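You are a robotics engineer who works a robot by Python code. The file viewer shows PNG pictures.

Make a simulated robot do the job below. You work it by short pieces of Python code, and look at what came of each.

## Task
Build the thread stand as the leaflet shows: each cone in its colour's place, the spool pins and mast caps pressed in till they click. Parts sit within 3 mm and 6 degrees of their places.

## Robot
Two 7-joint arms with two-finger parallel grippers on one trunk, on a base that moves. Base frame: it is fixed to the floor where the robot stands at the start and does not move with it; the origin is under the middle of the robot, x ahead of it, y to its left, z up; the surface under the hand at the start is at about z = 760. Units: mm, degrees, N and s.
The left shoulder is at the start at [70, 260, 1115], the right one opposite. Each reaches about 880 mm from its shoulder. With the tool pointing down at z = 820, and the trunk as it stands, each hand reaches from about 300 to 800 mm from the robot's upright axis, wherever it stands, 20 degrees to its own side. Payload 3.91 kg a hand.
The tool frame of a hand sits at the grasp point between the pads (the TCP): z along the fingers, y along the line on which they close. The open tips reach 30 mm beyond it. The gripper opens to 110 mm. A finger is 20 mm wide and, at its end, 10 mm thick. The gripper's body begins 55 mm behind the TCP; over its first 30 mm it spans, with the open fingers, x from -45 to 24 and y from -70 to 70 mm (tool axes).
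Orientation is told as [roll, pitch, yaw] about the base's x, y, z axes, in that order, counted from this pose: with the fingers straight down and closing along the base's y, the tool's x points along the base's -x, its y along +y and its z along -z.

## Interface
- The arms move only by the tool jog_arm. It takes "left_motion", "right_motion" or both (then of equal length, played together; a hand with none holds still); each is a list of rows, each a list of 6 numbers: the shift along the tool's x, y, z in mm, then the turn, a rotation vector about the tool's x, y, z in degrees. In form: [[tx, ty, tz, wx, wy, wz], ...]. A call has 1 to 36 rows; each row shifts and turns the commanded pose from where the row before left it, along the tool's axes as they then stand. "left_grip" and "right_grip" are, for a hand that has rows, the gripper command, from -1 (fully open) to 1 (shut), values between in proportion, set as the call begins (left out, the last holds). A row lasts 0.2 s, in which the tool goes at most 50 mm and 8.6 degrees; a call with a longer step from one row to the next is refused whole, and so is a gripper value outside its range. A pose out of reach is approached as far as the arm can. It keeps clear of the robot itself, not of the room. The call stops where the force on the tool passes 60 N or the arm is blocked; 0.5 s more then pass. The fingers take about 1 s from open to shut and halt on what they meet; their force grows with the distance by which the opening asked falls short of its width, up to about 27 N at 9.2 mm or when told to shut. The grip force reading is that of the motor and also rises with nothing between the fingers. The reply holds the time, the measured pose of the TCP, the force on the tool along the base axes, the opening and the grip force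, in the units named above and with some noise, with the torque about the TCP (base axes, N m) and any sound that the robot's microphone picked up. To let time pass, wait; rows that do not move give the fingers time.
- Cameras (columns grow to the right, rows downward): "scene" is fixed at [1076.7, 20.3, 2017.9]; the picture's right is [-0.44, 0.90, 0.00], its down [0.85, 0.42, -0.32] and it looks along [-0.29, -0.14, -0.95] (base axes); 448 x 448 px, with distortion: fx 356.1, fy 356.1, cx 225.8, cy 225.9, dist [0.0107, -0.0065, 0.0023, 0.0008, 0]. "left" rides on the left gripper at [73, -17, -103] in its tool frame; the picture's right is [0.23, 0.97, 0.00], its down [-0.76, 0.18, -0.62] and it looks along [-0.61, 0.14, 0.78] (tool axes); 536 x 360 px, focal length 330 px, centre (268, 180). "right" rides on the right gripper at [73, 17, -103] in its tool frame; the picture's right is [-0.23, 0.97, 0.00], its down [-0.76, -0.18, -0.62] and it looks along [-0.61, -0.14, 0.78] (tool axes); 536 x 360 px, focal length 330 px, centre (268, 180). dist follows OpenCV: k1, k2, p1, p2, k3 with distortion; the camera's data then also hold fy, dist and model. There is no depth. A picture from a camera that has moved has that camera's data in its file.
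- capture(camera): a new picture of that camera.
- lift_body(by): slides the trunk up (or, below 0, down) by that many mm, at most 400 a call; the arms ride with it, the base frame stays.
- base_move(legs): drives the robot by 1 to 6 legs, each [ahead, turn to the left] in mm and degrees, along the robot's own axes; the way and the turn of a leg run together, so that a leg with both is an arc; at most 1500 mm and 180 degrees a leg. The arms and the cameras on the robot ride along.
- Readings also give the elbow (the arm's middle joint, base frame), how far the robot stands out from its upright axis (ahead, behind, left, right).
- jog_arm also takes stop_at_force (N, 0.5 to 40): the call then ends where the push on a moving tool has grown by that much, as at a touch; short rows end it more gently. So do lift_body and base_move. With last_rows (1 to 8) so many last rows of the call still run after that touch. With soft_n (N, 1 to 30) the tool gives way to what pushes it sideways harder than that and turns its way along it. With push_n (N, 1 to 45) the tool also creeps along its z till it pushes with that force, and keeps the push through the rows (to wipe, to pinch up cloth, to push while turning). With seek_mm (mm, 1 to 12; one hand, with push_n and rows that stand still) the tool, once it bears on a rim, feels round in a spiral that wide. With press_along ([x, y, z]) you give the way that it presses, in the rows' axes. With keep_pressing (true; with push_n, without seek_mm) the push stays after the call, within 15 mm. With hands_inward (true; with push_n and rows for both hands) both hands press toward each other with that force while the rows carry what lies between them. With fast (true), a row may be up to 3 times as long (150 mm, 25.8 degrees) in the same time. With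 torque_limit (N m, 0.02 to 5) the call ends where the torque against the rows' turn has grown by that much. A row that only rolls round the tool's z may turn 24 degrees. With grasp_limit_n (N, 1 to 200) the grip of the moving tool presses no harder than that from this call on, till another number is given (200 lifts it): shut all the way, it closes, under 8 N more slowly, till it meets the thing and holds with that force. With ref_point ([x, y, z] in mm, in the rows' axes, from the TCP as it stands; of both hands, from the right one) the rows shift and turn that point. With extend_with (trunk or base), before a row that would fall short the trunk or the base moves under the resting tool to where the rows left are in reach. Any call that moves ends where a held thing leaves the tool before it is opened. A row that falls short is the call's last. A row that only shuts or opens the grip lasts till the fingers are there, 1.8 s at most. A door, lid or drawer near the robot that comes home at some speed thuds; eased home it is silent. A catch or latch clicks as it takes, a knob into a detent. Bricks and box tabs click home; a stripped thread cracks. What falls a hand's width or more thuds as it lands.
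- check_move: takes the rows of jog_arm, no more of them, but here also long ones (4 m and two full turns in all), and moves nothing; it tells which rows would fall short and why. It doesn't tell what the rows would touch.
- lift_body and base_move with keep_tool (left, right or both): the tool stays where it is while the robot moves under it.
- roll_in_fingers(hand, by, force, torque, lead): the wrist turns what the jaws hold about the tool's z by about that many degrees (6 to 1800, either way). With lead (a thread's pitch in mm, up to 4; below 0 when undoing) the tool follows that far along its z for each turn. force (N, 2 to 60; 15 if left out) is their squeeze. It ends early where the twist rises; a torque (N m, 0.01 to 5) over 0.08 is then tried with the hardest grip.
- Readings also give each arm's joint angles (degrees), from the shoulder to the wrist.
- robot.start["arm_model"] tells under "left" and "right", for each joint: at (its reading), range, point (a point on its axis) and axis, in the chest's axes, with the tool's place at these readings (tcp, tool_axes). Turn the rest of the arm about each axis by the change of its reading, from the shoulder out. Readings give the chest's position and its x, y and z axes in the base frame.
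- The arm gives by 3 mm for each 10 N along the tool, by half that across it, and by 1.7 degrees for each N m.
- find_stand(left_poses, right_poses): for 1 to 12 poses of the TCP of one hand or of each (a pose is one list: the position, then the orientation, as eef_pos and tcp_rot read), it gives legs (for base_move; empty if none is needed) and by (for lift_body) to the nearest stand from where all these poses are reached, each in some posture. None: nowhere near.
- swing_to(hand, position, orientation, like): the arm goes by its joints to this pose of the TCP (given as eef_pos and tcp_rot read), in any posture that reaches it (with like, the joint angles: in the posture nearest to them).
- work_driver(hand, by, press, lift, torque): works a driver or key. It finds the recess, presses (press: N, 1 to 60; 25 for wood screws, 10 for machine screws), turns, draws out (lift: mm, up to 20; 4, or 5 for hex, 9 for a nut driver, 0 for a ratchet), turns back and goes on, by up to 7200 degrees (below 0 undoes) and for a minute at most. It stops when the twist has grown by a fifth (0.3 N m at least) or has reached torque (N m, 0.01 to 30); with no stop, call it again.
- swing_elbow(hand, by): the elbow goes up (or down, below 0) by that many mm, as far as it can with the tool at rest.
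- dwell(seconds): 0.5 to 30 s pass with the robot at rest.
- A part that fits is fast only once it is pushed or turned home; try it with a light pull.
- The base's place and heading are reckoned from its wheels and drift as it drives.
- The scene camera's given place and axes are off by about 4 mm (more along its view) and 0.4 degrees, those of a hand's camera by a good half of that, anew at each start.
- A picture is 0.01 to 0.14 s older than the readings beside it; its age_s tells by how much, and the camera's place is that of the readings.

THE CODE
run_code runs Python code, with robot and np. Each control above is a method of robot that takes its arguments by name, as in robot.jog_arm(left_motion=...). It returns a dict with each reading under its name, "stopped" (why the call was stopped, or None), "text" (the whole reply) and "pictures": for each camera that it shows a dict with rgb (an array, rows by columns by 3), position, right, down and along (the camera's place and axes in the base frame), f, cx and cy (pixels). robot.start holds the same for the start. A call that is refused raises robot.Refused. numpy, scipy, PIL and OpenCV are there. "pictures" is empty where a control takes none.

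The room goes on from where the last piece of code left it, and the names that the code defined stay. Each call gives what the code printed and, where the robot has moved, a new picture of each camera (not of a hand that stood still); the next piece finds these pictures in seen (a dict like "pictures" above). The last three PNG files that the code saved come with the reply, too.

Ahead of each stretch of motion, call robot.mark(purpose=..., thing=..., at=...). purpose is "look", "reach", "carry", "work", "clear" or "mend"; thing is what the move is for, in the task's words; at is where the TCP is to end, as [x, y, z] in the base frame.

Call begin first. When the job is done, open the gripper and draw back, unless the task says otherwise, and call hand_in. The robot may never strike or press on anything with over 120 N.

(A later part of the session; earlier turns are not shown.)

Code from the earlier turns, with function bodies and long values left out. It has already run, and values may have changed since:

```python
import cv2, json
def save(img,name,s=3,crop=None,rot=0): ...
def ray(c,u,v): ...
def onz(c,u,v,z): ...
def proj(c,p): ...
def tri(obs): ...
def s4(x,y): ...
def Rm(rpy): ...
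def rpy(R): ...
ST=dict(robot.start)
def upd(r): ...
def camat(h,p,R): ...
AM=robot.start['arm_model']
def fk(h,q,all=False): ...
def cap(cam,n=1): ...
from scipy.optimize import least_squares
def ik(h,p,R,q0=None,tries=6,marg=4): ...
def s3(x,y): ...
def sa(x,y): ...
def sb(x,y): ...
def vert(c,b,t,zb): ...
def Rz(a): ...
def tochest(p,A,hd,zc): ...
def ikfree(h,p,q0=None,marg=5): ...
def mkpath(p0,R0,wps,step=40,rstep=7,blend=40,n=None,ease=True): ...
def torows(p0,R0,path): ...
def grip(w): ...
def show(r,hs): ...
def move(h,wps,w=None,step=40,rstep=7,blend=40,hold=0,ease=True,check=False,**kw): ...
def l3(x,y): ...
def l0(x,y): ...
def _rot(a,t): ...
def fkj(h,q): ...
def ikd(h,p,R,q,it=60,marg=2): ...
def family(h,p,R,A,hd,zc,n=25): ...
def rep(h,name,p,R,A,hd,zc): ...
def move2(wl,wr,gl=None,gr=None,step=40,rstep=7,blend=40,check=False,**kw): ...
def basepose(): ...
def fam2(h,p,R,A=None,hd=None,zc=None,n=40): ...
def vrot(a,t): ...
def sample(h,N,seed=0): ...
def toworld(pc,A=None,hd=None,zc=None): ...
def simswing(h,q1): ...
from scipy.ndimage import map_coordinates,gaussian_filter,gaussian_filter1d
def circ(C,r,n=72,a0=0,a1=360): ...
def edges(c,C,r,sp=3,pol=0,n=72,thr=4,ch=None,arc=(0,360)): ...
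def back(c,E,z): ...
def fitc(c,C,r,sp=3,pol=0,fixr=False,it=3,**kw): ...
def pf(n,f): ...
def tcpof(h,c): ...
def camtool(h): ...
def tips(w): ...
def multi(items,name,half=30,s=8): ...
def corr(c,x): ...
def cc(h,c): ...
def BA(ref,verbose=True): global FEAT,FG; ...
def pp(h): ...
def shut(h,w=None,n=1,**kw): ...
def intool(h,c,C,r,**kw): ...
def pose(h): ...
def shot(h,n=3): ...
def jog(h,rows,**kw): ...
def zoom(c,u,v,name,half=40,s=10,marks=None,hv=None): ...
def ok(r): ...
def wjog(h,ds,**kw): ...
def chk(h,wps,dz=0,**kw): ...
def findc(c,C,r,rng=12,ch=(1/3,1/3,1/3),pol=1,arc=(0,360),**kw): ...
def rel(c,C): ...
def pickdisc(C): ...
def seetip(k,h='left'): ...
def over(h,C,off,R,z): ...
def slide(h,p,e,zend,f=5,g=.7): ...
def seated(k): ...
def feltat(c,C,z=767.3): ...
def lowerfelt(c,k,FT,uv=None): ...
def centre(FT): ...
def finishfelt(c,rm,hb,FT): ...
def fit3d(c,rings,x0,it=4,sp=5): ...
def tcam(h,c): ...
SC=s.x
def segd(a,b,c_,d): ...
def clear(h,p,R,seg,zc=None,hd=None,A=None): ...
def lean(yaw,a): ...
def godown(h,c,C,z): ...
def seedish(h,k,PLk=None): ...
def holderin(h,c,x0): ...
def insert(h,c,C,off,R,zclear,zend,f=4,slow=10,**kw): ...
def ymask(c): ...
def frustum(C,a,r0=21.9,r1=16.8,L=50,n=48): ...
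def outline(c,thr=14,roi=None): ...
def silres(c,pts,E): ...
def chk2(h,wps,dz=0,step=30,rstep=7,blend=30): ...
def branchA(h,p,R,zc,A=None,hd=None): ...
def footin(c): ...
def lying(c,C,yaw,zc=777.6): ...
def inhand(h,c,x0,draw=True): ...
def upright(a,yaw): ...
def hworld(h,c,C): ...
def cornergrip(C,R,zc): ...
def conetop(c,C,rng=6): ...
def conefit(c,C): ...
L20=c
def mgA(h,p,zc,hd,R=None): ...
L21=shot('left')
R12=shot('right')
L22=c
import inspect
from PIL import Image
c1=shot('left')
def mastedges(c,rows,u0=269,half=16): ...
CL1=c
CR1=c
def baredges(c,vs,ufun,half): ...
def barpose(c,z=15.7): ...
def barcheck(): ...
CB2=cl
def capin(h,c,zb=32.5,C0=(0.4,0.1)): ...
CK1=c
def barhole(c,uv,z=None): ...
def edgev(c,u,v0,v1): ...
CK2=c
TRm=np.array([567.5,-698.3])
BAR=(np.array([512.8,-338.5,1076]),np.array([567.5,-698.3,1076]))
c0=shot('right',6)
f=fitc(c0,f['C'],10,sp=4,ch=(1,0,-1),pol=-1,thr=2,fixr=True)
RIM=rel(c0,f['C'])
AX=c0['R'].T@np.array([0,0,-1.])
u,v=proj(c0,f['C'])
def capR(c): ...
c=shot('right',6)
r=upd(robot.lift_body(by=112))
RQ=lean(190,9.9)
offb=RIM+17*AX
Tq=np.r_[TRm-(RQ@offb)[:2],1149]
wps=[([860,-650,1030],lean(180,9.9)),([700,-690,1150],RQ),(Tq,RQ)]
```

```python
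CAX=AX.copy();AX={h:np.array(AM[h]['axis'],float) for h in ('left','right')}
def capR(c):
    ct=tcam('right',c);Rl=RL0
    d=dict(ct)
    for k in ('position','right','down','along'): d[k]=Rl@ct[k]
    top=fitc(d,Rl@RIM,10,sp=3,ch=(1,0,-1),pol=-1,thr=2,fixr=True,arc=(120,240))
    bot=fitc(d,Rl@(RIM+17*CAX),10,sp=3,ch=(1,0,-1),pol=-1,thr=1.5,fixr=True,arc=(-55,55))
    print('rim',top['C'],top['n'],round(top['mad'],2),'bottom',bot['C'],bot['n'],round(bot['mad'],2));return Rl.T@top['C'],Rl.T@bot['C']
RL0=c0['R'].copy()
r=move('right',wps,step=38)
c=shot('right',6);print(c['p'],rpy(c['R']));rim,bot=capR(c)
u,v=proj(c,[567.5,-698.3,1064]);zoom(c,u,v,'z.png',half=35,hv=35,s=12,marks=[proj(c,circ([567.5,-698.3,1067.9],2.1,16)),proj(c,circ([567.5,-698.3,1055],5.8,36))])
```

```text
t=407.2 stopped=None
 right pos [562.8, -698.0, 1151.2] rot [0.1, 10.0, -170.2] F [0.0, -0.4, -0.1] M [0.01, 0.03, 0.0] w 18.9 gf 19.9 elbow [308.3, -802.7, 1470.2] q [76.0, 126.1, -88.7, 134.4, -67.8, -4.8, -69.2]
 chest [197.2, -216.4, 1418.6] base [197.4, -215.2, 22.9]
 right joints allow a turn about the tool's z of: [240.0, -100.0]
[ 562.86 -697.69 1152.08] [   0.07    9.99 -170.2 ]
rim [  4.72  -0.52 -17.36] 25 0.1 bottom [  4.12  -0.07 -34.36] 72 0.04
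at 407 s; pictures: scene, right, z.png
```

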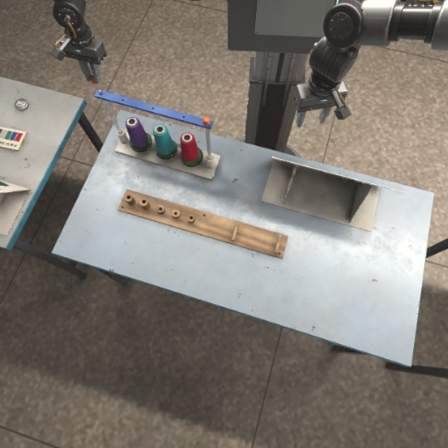

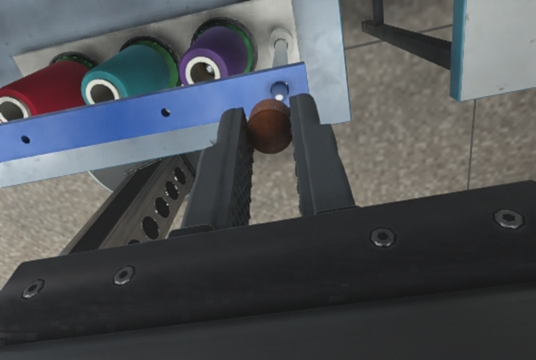

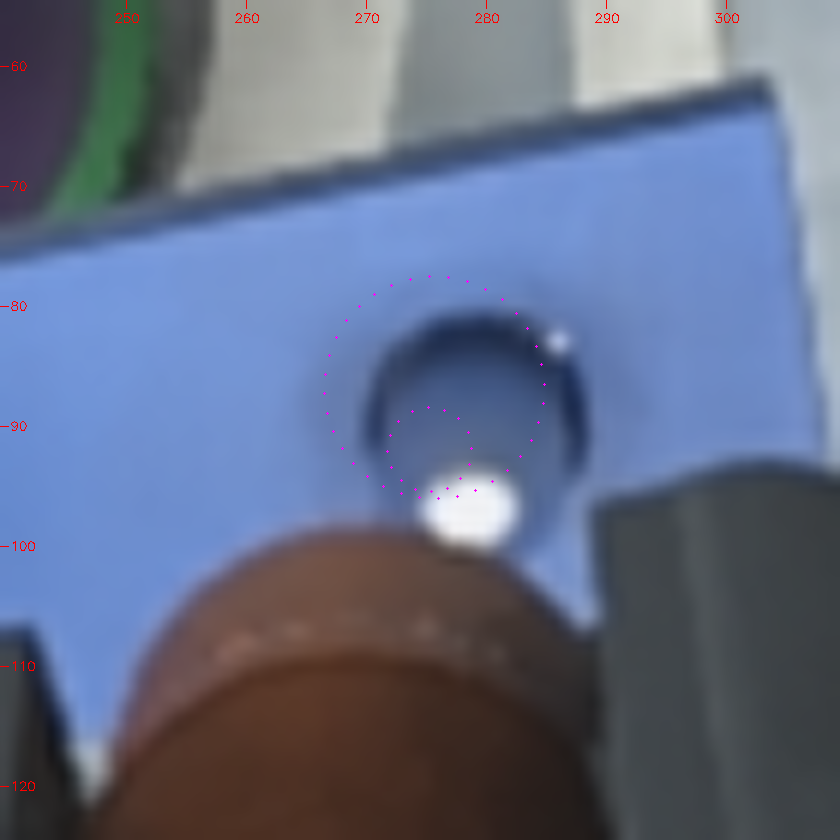

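```python
T=onz(c,278.5,96.8,1067.9);Hh=onz(c,279.2,90.2,1055.3);print(T,Hh,c['p']+c['R']@bot);CK3=c
TR2=T*.7+Hh*.3
r=insert('right',c,TR2,bot,c['R'],1113,1084,f=4,slow=16)
c=shot('right',6);print(c['p'],rpy(c['R']));capR(c);print(c['p']+c['R']@bot)
zoom(c,272,125,'z.png',half=55,hv=55,s=8)
```

```text
[ 564.51 -700.12 1067.9 ] [ 565.39 -700.48 1055.3 ] [ 566.93 -696.84 1117.72]
t=411.2 stopped=stopped in row 18 (right hand): the force on the tool changed by as much as was asked; the commanded pose now lies on the row's line, as far along as the tool got
 right pos [561.4, -702.3, 1090.4] rot [0.1, 9.6, -170.2] F [-0.8, 0.2, -1.1] M [-0.06, 0.01, 0.02] w 18.9 gf 20.1 elbow [322.3, -803.5, 1443.5] q [81.3, 123.5, -106.0, 129.4, -59.1, -13.4, -75.7]
 chest [198.8, -217.6, 1421.5] base [197.4, -215.2, 22.9]
 right joints allow a turn about the tool's z of: [240.0, -90.0]
 heard: snap
 stopped in row 18 (right hand): the force on the tool changed by as much as was asked; the commanded pose now lies on the row's line, as far along as the tool got
[ 561.42 -701.64 1090.84] [   0.1     9.68 -170.22]
rim [  4.97  -0.35 -17.36] 47 0.16 bottom [  4.46  -0.11 -34.36] 72 0.03
[ 565.3  -700.83 1056.46]
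at 411 s; pictures: scene, right, z.png
```

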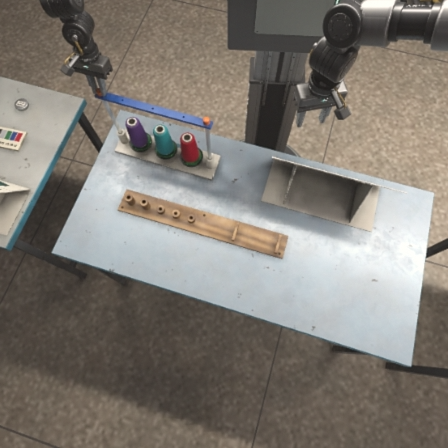

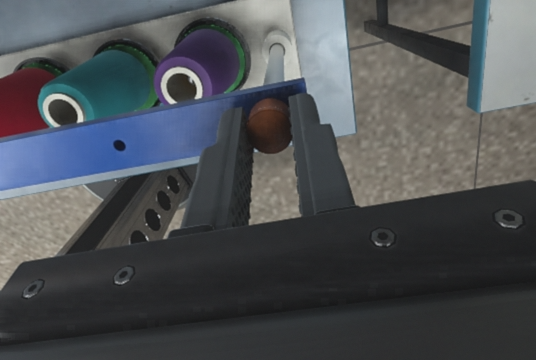

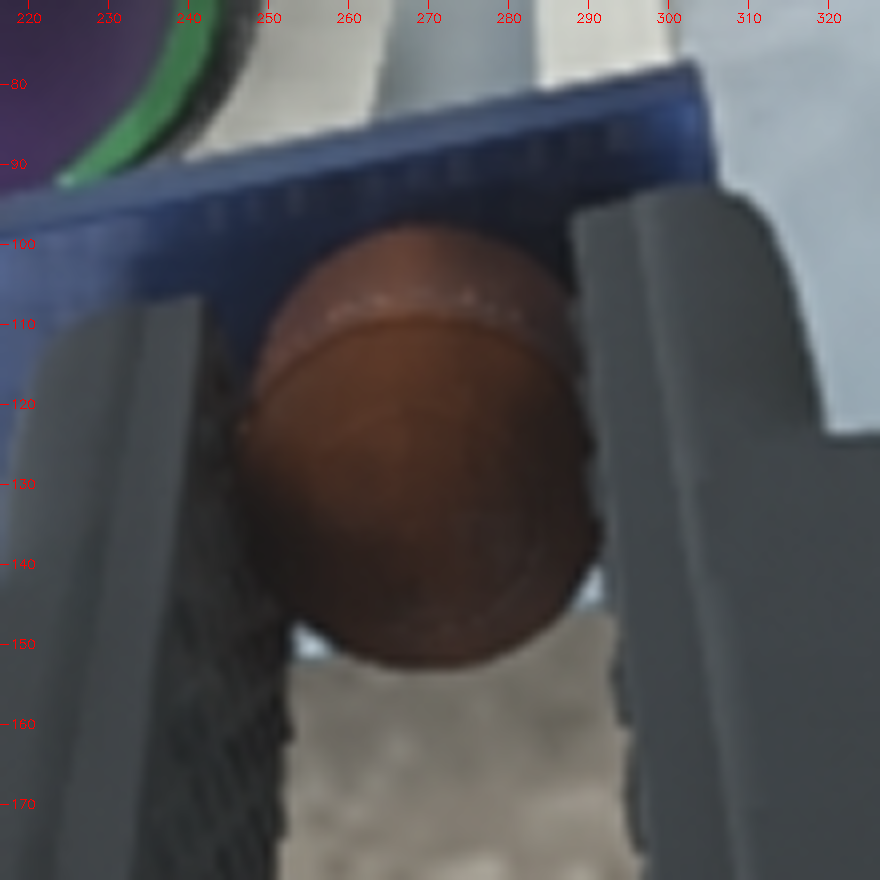

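```python
robot.mark(purpose='work',thing='mast cap',at=[561.4,-701.6,1090.5])
R=c['R'];cA=c
r=jog('right',[R.T@np.array([0,0,z]) for z in (-2,-2,-2,0,0)])
cB=shot('right',6);print(cB['p'],rpy(cB['R']));capR(cB)
r=jog('right',[R.T@np.array([0,0,z]) for z in (3,3,2.8,0,0)])
cC=shot('right',6);print(cC['p'],rpy(cC['R']));capR(cC)
print([edgev(x,292,72,88) for x in (cA,cB,cC)],[edgev(x,235,86,100) for x in (cA,cB,cC)])
im=np.concatenate([x['rgb'][10:180,205:335] for x in (cB,cC)],1);Image.fromarray(im).resize((1040,680),Image.BICUBIC).save('z.png')
```

```text
t=412.4 stopped=None
 right pos [562.7, -699.2, 1090.4] rot [0.5, 10.2, -170.2] F [-0.2, 0.6, 13.5] M [-0.06, -0.01, -0.03] w 18.9 gf 20.1 elbow [321.8, -808.3, 1439.9] q [81.4, 123.5, -106.5, 129.4, -58.4, -13.9, -76.0]
 chest [195.2, -213.6, 1422.4] base [197.4, -215.2, 22.9]
 right joints allow a turn about the tool's z of: [250.0, -90.0]
[ 562.16 -699.02 1090.75] [   0.42   10.21 -170.21]
rim [  4.9   -0.37 -17.36] 60 0.15 bottom [  4.39  -0.09 -34.36] 72 0.03
t=413.5 stopped=None
 right pos [560.5, -700.5, 1093.7] rot [0.3, 10.0, -170.3] F [0.4, 1.0, -1.8] M [-0.03, -0.08, -0.03] w 18.9 gf 19.9 elbow [321.8, -807.3, 1444.7] q [80.9, 123.8, -105.5, 129.7, -58.9, -13.3, -75.7]
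 chest [197.2, -215.2, 1423.0] base [197.4, -215.2, 22.9]
 right joints allow a turn about the tool's z of: [240.0, -90.0]
[ 560.63 -700.49 1093.64] [   0.24    9.99 -170.25]
rim [  4.98  -0.35 -17.36] 43 0.11 bottom [  4.39  -0.14 -34.36] 72 0.03
[np.float64(79.2344398340249), np.float64(79.68099547511312), np.float64(79.68430034129693)] [np.float64(94.90458015267176), np.float64(94.99075975359342), np.float64(95.012104283054)]
at 414 s; pictures: scene, z.png
```

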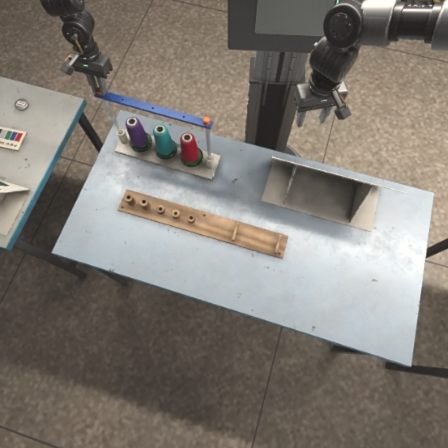

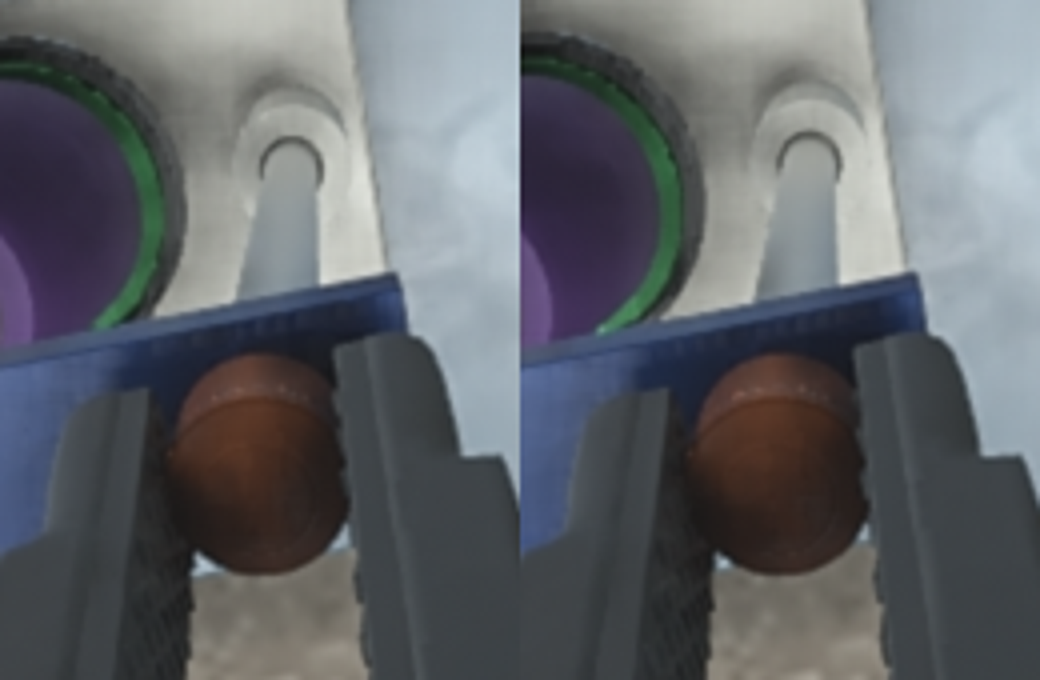

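```python
R=cC['R']
r=jog('right',[R.T@np.array(d) for d in ([0.6,0.3,-2.5],[0,0,-2.5],[0,0,-1],[0,0,0],[0,0,0])])
cD=shot('right');print(cD['p'])
if cD['p'][2]<1091.8:
    robot.mark(purpose='clear',thing='mast cap',at=[561.5,-700,1170])
    r=jog('right',[R.T@np.array([0,0,z]) for z in (1.5,0.5,0,0,8,20,26,18,7)],right_grip=-1.0)
    c=shot('right',6);print(c['p'],rpy(c['R']));CK4=c
    Image.fromarray(c['rgb']).resize((1072,720),Image.LANCZOS).save('r.png')
    cl=shot('left',6);zoom(cl,440,180,'l.png',half=96,hv=110,s=5)
    sc=corr(cap('scene',8),SC);zoom(sc,158,130,'s.png',half=75,hv=60,s=7)
```

```text
t=414.6 stopped=None
 right pos [561.3, -698.5, 1090.2] rot [0.4, 10.1, -170.2] F [-0.3, -0.6, 7.5] M [-0.11, 0.02, 0.02] w 18.9 gf 20.2 elbow [326.7, -806.6, 1439.7] q [80.9, 123.2, -106.2, 129.4, -58.4, -13.8, -75.6]
 chest [196.5, -216.3, 1422.4] base [197.4, -215.2, 22.9]
 right joints allow a turn about the tool's z of: [240.0, -90.0]
[ 560.82 -698.44 1090.32]
t=417.1 stopped=None
 right pos [562.2, -699.3, 1169.1] rot [0.3, 9.8, -170.2] F [-0.4, 0.6, 0.3] M [0.0, 0.02, 0.02] w 110.1 gf 0.1 elbow [308.2, -797.6, 1486.8] q [72.6, 127.0, -83.7, 135.2, -68.1, -2.2, -68.0]
 chest [197.8, -216.1, 1419.4] base [197.4, -215.2, 22.9]
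 right joints allow a turn about the tool's z of: [240.0, -100.0]
[ 562.4  -698.88 1169.5 ] [   0.34    9.89 -170.23]
at 417 s; pictures: scene, right, r.png, l.png, s.png
```

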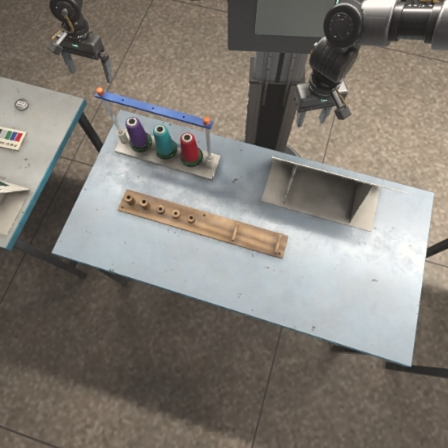

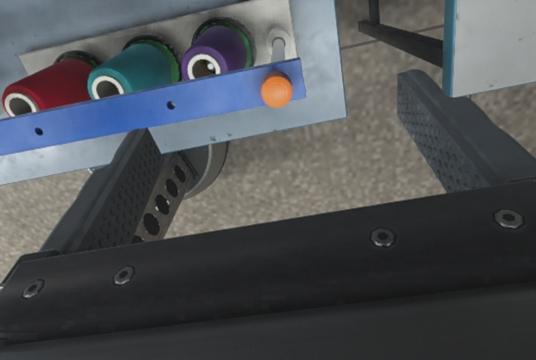

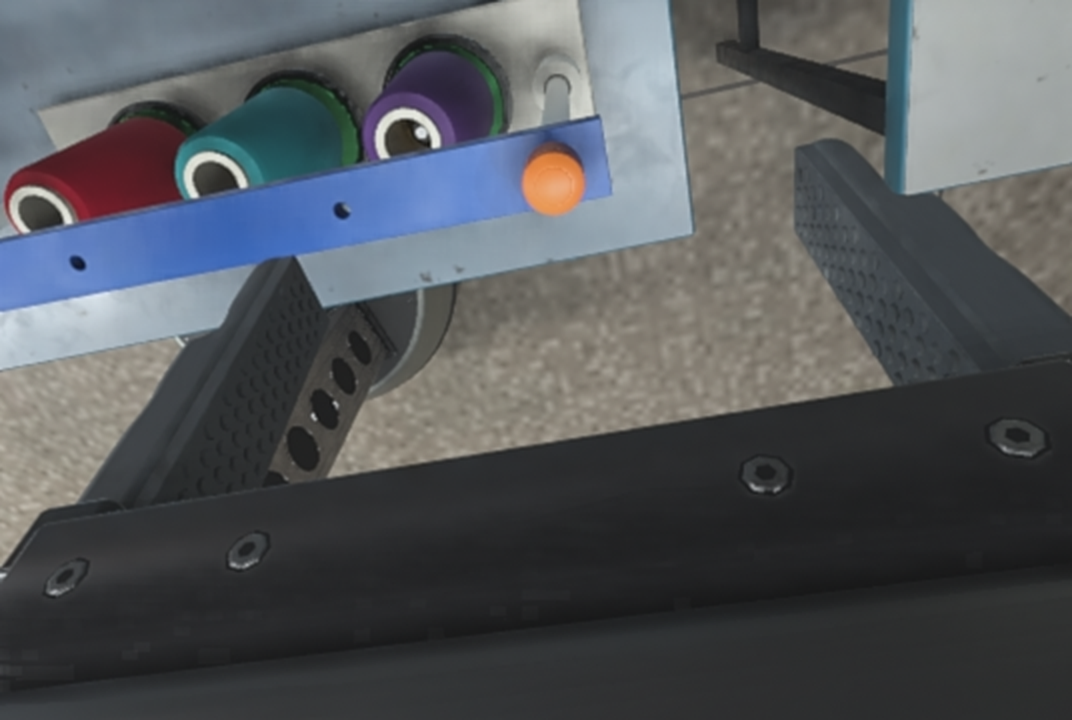

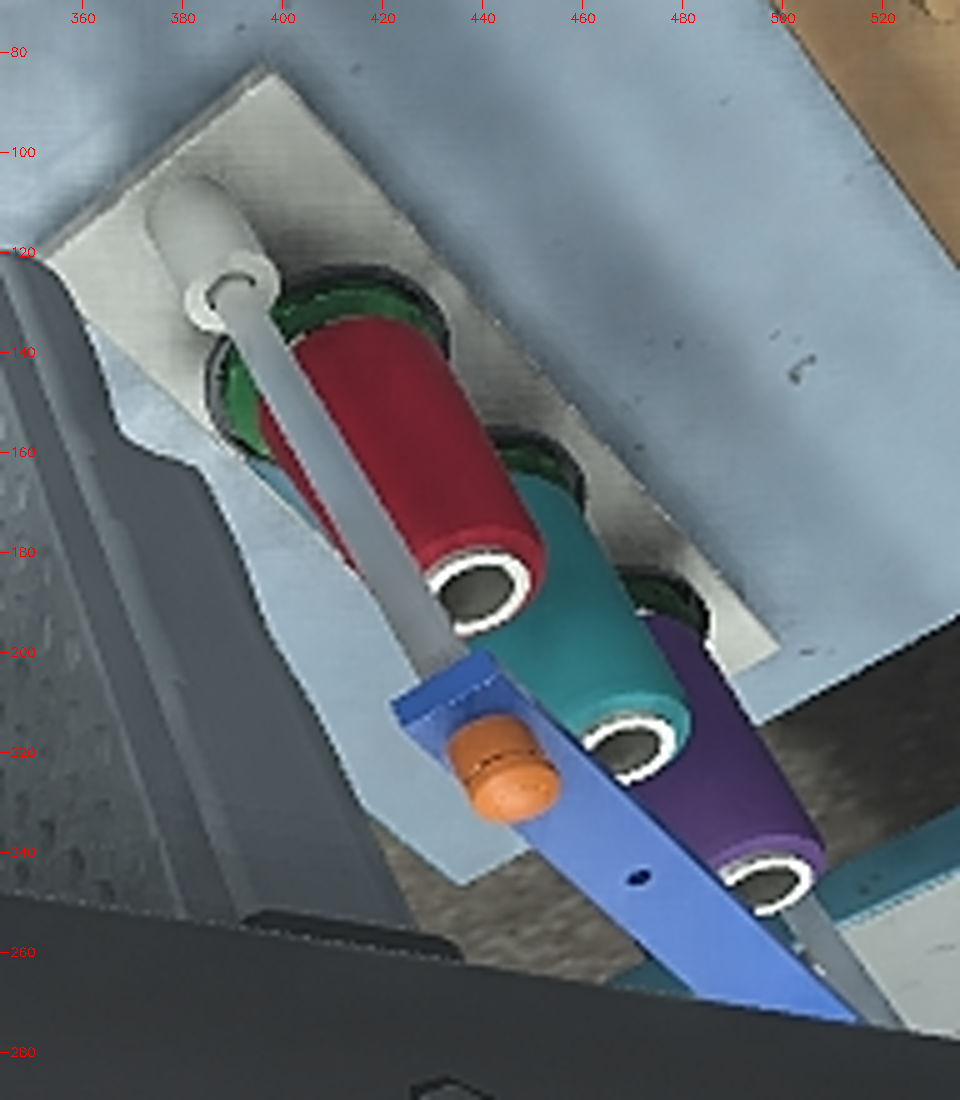

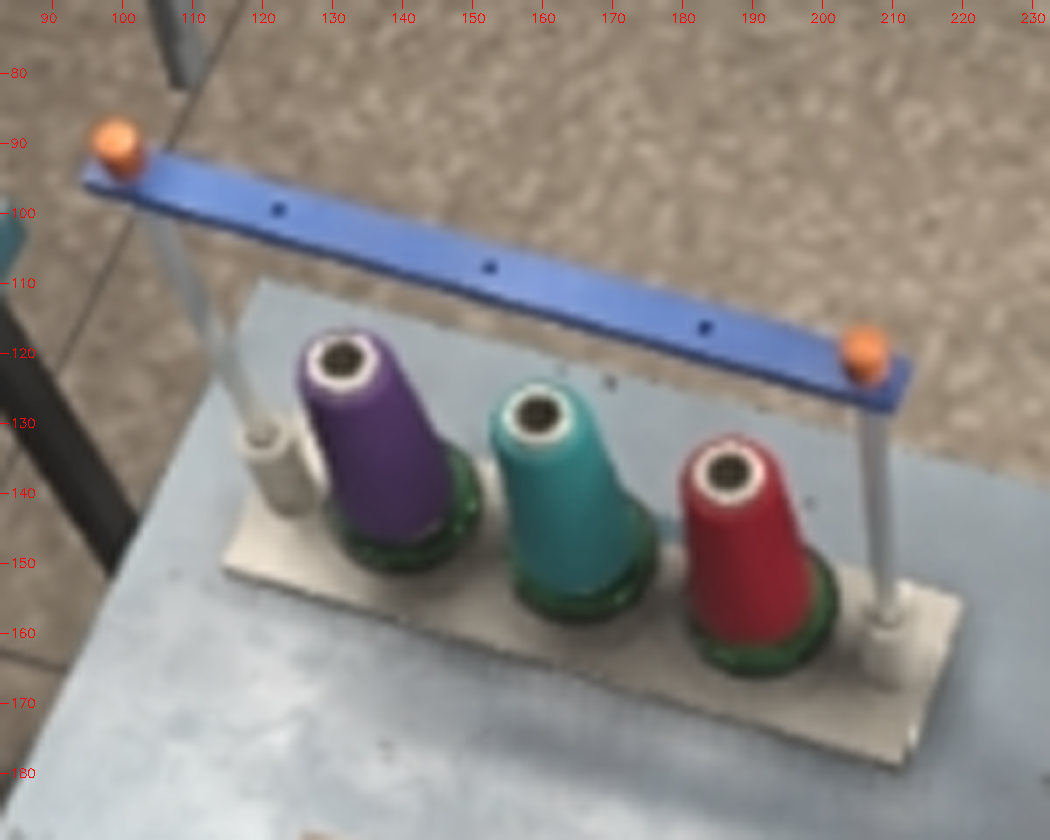

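```python
sc=corr(cap('scene',16),SC)
P=np.array([[556.4,-622.4],[539.2,-519],[524.2,-413.6]])
for nm,uv,p in zip(('purple','teal','red'),((131.3,120.8),(159.3,128.7),(186.6,137.1)),P):
    g=sc['rgb'].astype(float).mean(2);u,v=map(lambda x:int(round(x)),uv)
    f=fitc(sc,onz(sc,*uv,939),10,sp=1.5,pol=1,thr=2);print('scene',nm,f['C'],round(f['r'],1),f['C'][:2]-p)
for nm,cam,uvs in (('right',CK4,((204,65),(107,89),(21,104))),('left',cl,((496.5,246),(469,219),(439,187.5)))):
    out=[]
    for uv,p in zip(uvs,P):
        f=fitc(cam,onz(cam,*uv,939),10,sp=2.5,pol=1,thr=4);out.append(f['C'][:2]);print(nm,f['C'],round(f['r'],1),round(f['mad'],2),f['C'][:2]-p)
    out=np.array(out);print(' spacing',np.linalg.norm(np.diff(out,axis=0),axis=1),'mid off',out[1]-(out[0]+out[2])/2)
f=fitc(CK4,onz(CK4,278,44,836),8.2,sp=2,pol=1,thr=2,fixr=True,arc=(-90,110));print('sockR',f['C'],f['n']);sR2=f['C']
f=fitc(CK4,onz(CK4,276.5,91.5,1073.5),10,sp=2,ch=(1,0,-1),pol=-1,thr=2,arc=(100,260),fixr=True);print('capR',f['C'],f['C']-sR2)
f=fitc(cl,onz(cl,389.5,128,836),16,sp=2,pol=0,thr=2,fixr=True);print('sockL',f['C'],f['n'],f['mad']);sL2=f['C']
print('capL',onz(cl,446,226,1073.5)-sL2)
# earlier near-top view of the red cone
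for nm,cam in (('CK1',CK1),('CK2',CK2)):
    f=findc(cam,[524.2,-413.6,939],10,rng=5,pol=1,arc=(120,330));print(nm,f['C'],round(f['r'],1),f['n'],round(f['mad'],2))
print(ST['left_eef_pos'],ST['left_width'],ST['right_eef_pos'],ST['right_width'])
s0=robot.start['pictures']['scene']['rgb'];Image.fromarray(np.concatenate([s0,sc['rgb']],1)).resize((1568,784),Image.LANCZOS).save('s.png')
```

```text
scene purple [ 556.91 -622.25  939.  ] 10.1 [0.51 0.15]
scene teal [ 540.08 -517.27  939.  ] 10.3 [0.88 1.73]
scene red [ 526.5  -415.44  939.  ] 10.0 [ 2.3  -1.84]
right [ 555.13 -624.48  939.  ] 12.0 0.08 [-1.27 -2.08]
right [ 539.19 -519.24  939.  ] 12.0 0.08 [-0.01 -0.24]
right [ 528.96 -418.19  939.  ] 9.2 0.23 [ 4.76 -4.59]
 spacing [106.44 101.57] mid off [-2.86  2.09]
left [ 555.46 -623.65  939.  ] 11.5 0.23 [-0.94 -1.25]
left [ 539.34 -518.76  939.  ] 11.8 0.19 [0.14 0.24]
left [ 526.32 -416.76  939.  ] 12.1 0.2 [ 2.12 -3.16]
 spacing [106.12 102.82] mid off [-1.55  1.45]
sockR [ 566.25 -699.81  836.  ] 72
capR [ 564.34 -700.2  1073.5 ] [ -1.9   -0.39 237.5 ]
sockL [ 512.13 -339.6   836.  ] 67 0.3433469380920293
capL [  0.19   4.11 237.5 ]
CK1 [ 527.62 -414.63  939.  ] 12.3 52 0.07
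CK2 [ 527.67 -414.69  939.  ] 12.3 54 0.09
[485.4, -39.2, 1247.1] 50.2 [562.2, -699.3, 1169.1] 110.1
at 417 s; pictures: s.png
```

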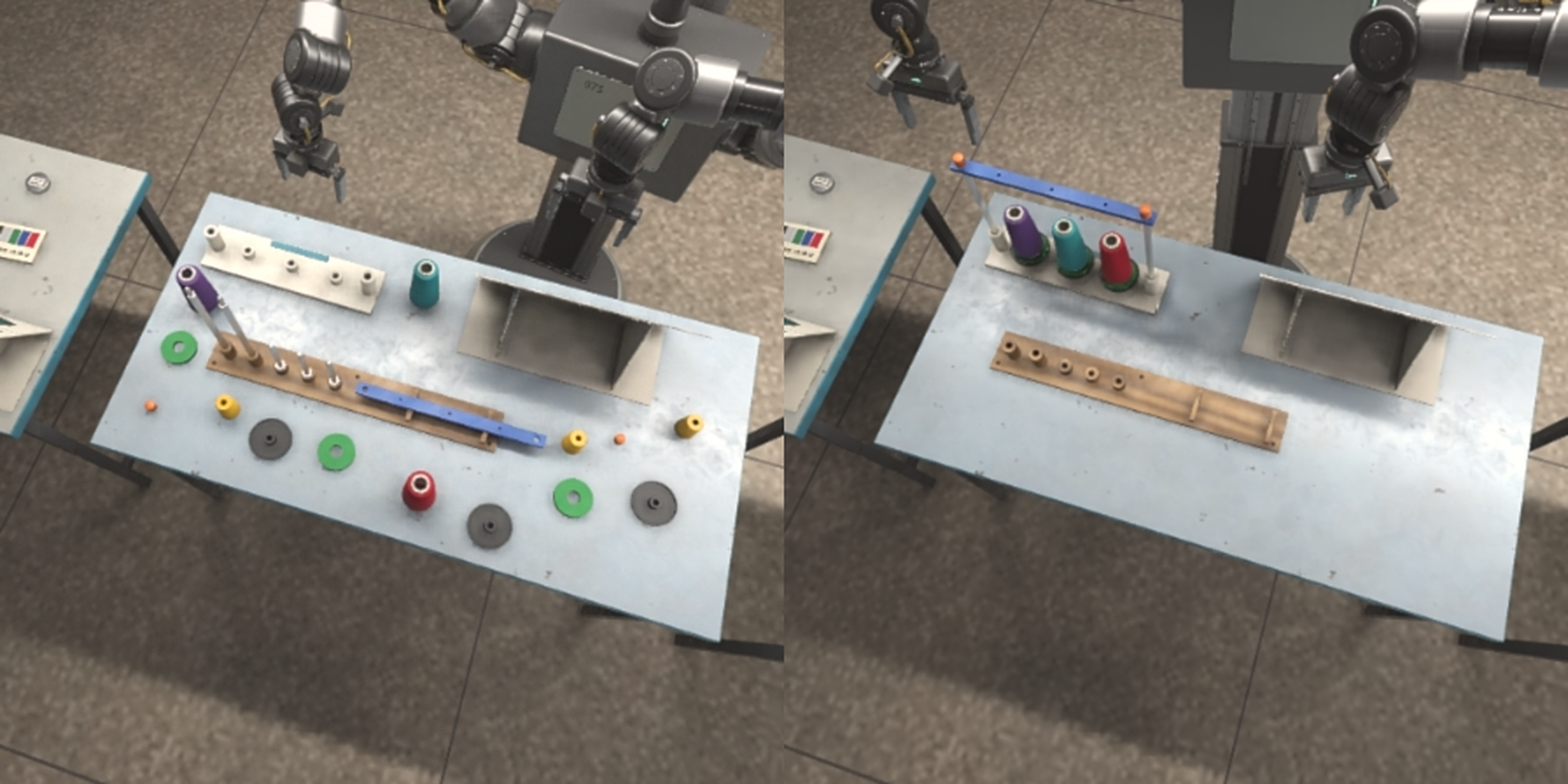

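```python
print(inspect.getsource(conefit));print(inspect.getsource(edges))
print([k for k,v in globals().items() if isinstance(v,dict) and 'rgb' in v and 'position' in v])
cl=shot('left',16)
zoom(cl,425,165,'l.png',half=45,hv=50,s=10)
zoom(CK4,60,85,'r.png',half=60,hv=45,s=8)
zoom(CB2,245,110,'z.png',half=50,hv=60,s=8)
```

```text
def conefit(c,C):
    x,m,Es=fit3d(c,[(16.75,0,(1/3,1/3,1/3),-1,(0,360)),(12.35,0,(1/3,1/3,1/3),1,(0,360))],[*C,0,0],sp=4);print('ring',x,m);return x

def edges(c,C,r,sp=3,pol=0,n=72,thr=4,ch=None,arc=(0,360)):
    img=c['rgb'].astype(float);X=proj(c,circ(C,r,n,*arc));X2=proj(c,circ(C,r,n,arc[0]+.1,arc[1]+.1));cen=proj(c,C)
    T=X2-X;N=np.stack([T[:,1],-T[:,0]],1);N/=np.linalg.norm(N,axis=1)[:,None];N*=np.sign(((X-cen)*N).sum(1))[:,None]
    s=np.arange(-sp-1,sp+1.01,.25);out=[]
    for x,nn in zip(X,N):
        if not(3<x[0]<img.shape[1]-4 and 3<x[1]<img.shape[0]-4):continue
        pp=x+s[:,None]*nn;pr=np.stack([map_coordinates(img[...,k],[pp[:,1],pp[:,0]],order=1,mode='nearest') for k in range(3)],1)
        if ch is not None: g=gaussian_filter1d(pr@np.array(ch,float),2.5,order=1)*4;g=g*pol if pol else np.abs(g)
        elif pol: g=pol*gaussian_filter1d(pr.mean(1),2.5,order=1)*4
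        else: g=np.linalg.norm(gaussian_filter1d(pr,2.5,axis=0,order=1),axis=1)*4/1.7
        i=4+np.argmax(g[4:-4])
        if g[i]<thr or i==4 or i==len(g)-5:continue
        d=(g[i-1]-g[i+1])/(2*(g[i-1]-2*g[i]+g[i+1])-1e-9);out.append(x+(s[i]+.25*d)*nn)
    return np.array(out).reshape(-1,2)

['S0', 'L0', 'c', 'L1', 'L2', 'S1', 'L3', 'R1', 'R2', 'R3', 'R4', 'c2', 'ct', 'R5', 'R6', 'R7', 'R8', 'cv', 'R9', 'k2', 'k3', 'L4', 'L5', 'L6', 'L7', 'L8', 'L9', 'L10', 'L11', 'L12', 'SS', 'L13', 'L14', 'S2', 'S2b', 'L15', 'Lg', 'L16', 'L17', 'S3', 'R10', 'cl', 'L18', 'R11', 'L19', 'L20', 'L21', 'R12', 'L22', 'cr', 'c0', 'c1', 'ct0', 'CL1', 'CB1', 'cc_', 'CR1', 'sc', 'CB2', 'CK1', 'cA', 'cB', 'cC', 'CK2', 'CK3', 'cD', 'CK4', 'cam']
at 417 s; pictures: l.png, r.png, z.png
```

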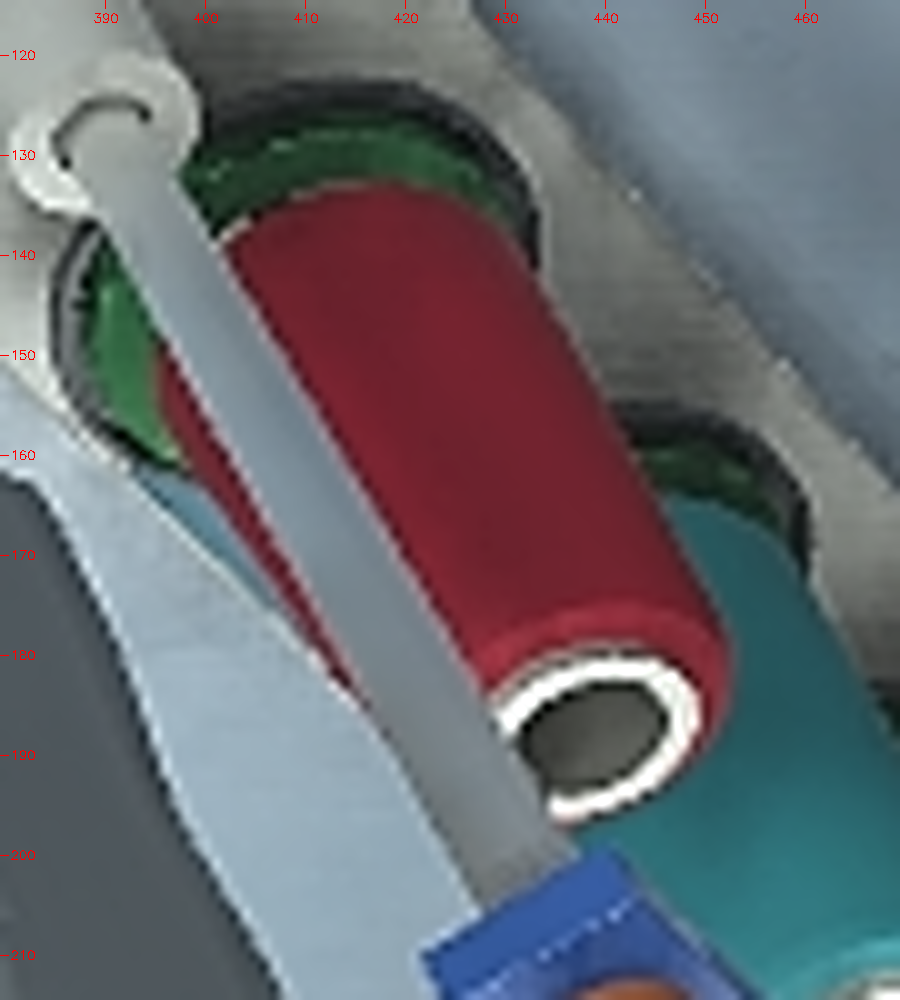

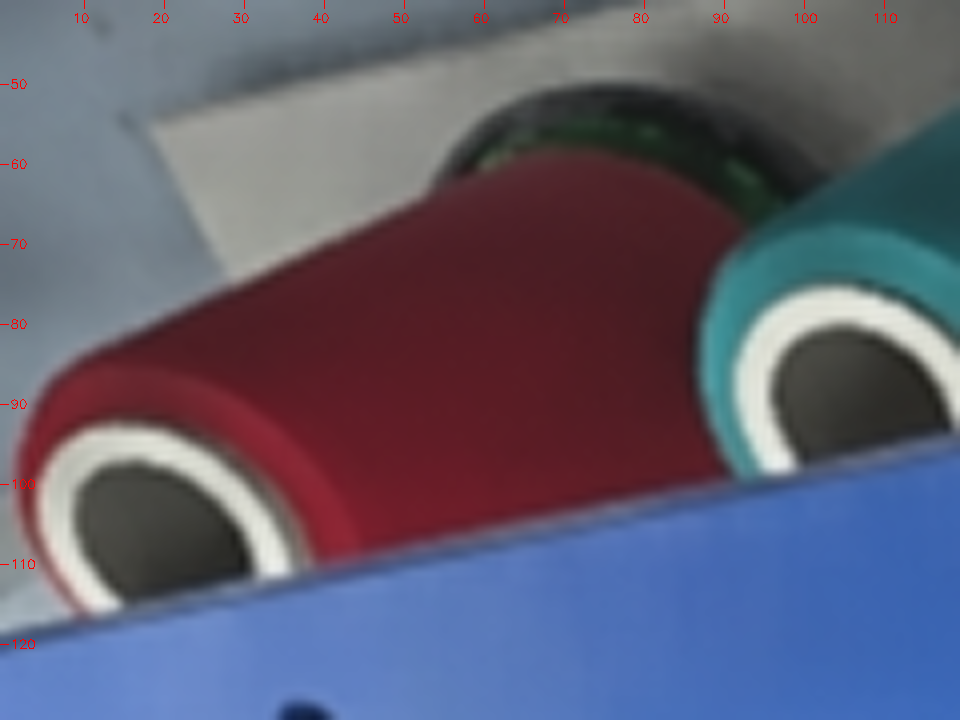

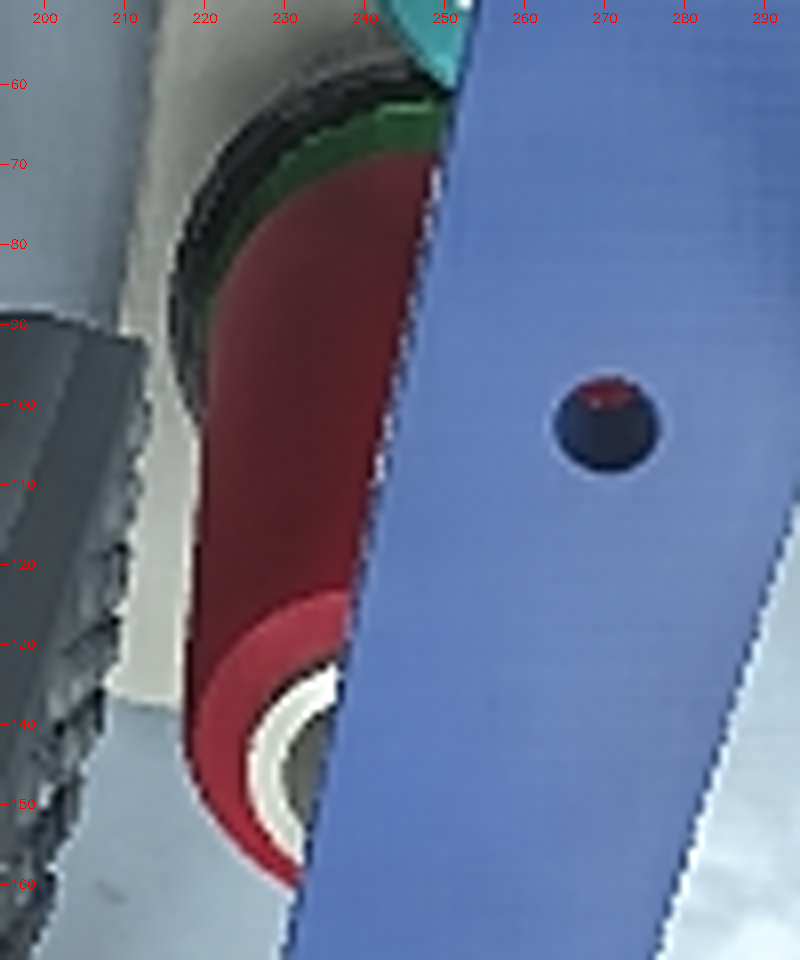

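```python
views=dict(cl=cl,CK4=CK4,CK3=CK3,cD=cD,CR1=CR1,c1=c1,CB2=CB2,CK1=CK1,CK2=CK2,CL1=CL1)
sLn=np.array([512.9,-338.5]);sRn=np.array([567.9,-698.2]);un=(sRn-sLn)/np.linalg.norm(sRn-sLn);mid=(sLn+sRn)/2
PN={'purple':mid+105*un,'teal':mid,'red':mid-105*un};print(PN)
def classify(img):
    g=img.astype(float)+1;R_,G_,B_=g[...,0],g[...,1],g[...,2];s=R_+G_+B_
    return dict(red=(R_-G_)/s,purple=(B_-G_)/s,teal=(B_-G_)/s+0*R_,green=(G_-.5*(R_+B_))/s)
def footpts(c,name,C,r=31,z=812):
    k=classify(gaussian_filter(c['rgb'].astype(float),(.5,.5,0)));out=[]
    az=np.degrees(np.arctan2(*(c['position'][:2]-C)[::-1]))
    for a in np.radians(az+np.arange(-100,101,4)):
        rr=np.arange(r-6,r+5,.2);P=proj(c,np.c_[C[0]+rr*np.cos(a),C[1]+rr*np.sin(a),np.full(len(rr),z)])
        if P.min()<2 or P[:,0].max()>533 or P[:,1].max()>357: continue
        v=map_coordinates(k[name],[P[:,1],P[:,0]],order=1);gr=map_coordinates(k['green'],[P[:,1],P[:,0]],order=1)
        col=np.stack([map_coordinates(c['rgb'][...,j].astype(float),[P[:,1],P[:,0]],order=1) for j in range(3)],1)
        d=-np.gradient(gaussian_filter1d(v,2));i=np.argmax(d)
        if not 6<i<len(rr)-9: continue
        j=min(i+10,len(rr)-1);inn=max(i-10,0)
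        okin={'red':v[inn]>.2,'purple':v[inn]>.12,'teal':(col[inn,2]-col[inn,0])/col[inn].sum()>.12 and v[inn]>-.03}[name]
        if okin and gr[j]>.07 and col[j,1]>col[j,2]+6: out.append(P[i])
    return np.array(out).reshape(-1,2)
FP={}
for vn,cv_ in views.items():
    for name,C in PN.items():
        E=footpts(cv_,name,C)
        if len(E)>=10: FP[vn,name]=E
print({k:len(v) for k,v in FP.items()})
late=('cl','CK4','CK3','cD')
def res(x):
    o=[]
    for (vn,name),E in FP.items():
        i=list(PN).index(name);W=back(views[vn],E,x[1])[:,:2]-(x[8:10] if vn in late else 0)
        o.append(np.linalg.norm(W-PN[name]-x[2+2*i:4+2*i],axis=1)-x[0])
    return np.r_[np.concatenate(o),(x[8:10]-[-1.2,-1.3])*3]
s=least_squares(res,[31,812,0,0,0,0,0,0,-1,-1],loss='cauchy',f_scale=.6);print(s.x.round(2),np.median(np.abs(s.fun)))
xb=s.x
zoom(cl,425,165,'l.png',half=45,hv=50,s=10,marks=[FP['cl','red'],proj(cl,circ(np.r_[PN['red']+xb[8:10],xb[1]],xb[0],36))])
```

```text
{'purple': array([ 556.27, -622.14]), 'teal': array([ 540.4 , -518.35]), 'red': array([ 524.53, -414.56])}
{('cl', 'red'): 12, ('CK4', 'teal'): 34, ('CK3', 'teal'): 34, ('cD', 'teal'): 42, ('CR1', 'teal'): 41, ('c1', 'purple'): 25, ('c1', 'teal'): 29}
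[ 34.39 820.81   0.17  -0.42   1.12   2.37   2.91  -3.79  -1.22  -1.52] 0.37866517295624647
at 417 s; pictures: l.png
```

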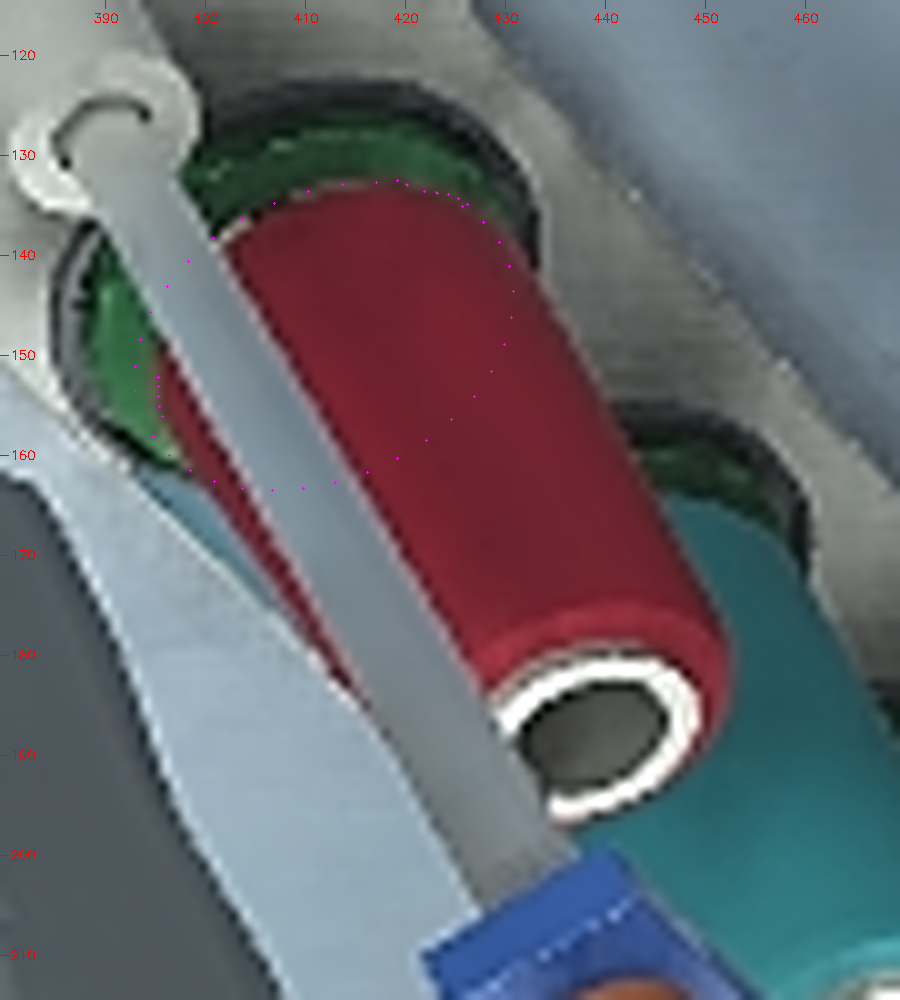

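```python
views=dict(cl=cl,CK4=CK4,CK3=CK3,cD=cD,CR1=CR1,c1=c1,CB2=CB2,CK1=CK1,CK2=CK2,CL1=CL1,L22=L22,R12=R12,L21=L21,L20=L20)
ims=[]
for k,v in views.items():
    im=v['rgb'].copy();cv2.putText(im,k,(5,350),0,.7,(255,255,0),2);ims.append(im)
while len(ims)%3: ims.append(np.zeros_like(ims[0]))
Image.fromarray(np.concatenate([np.concatenate(ims[i:i+3],1) for i in range(0,len(ims),3)],0)).save('m.png')
```

```text
at 417 s; pictures: m.png
```

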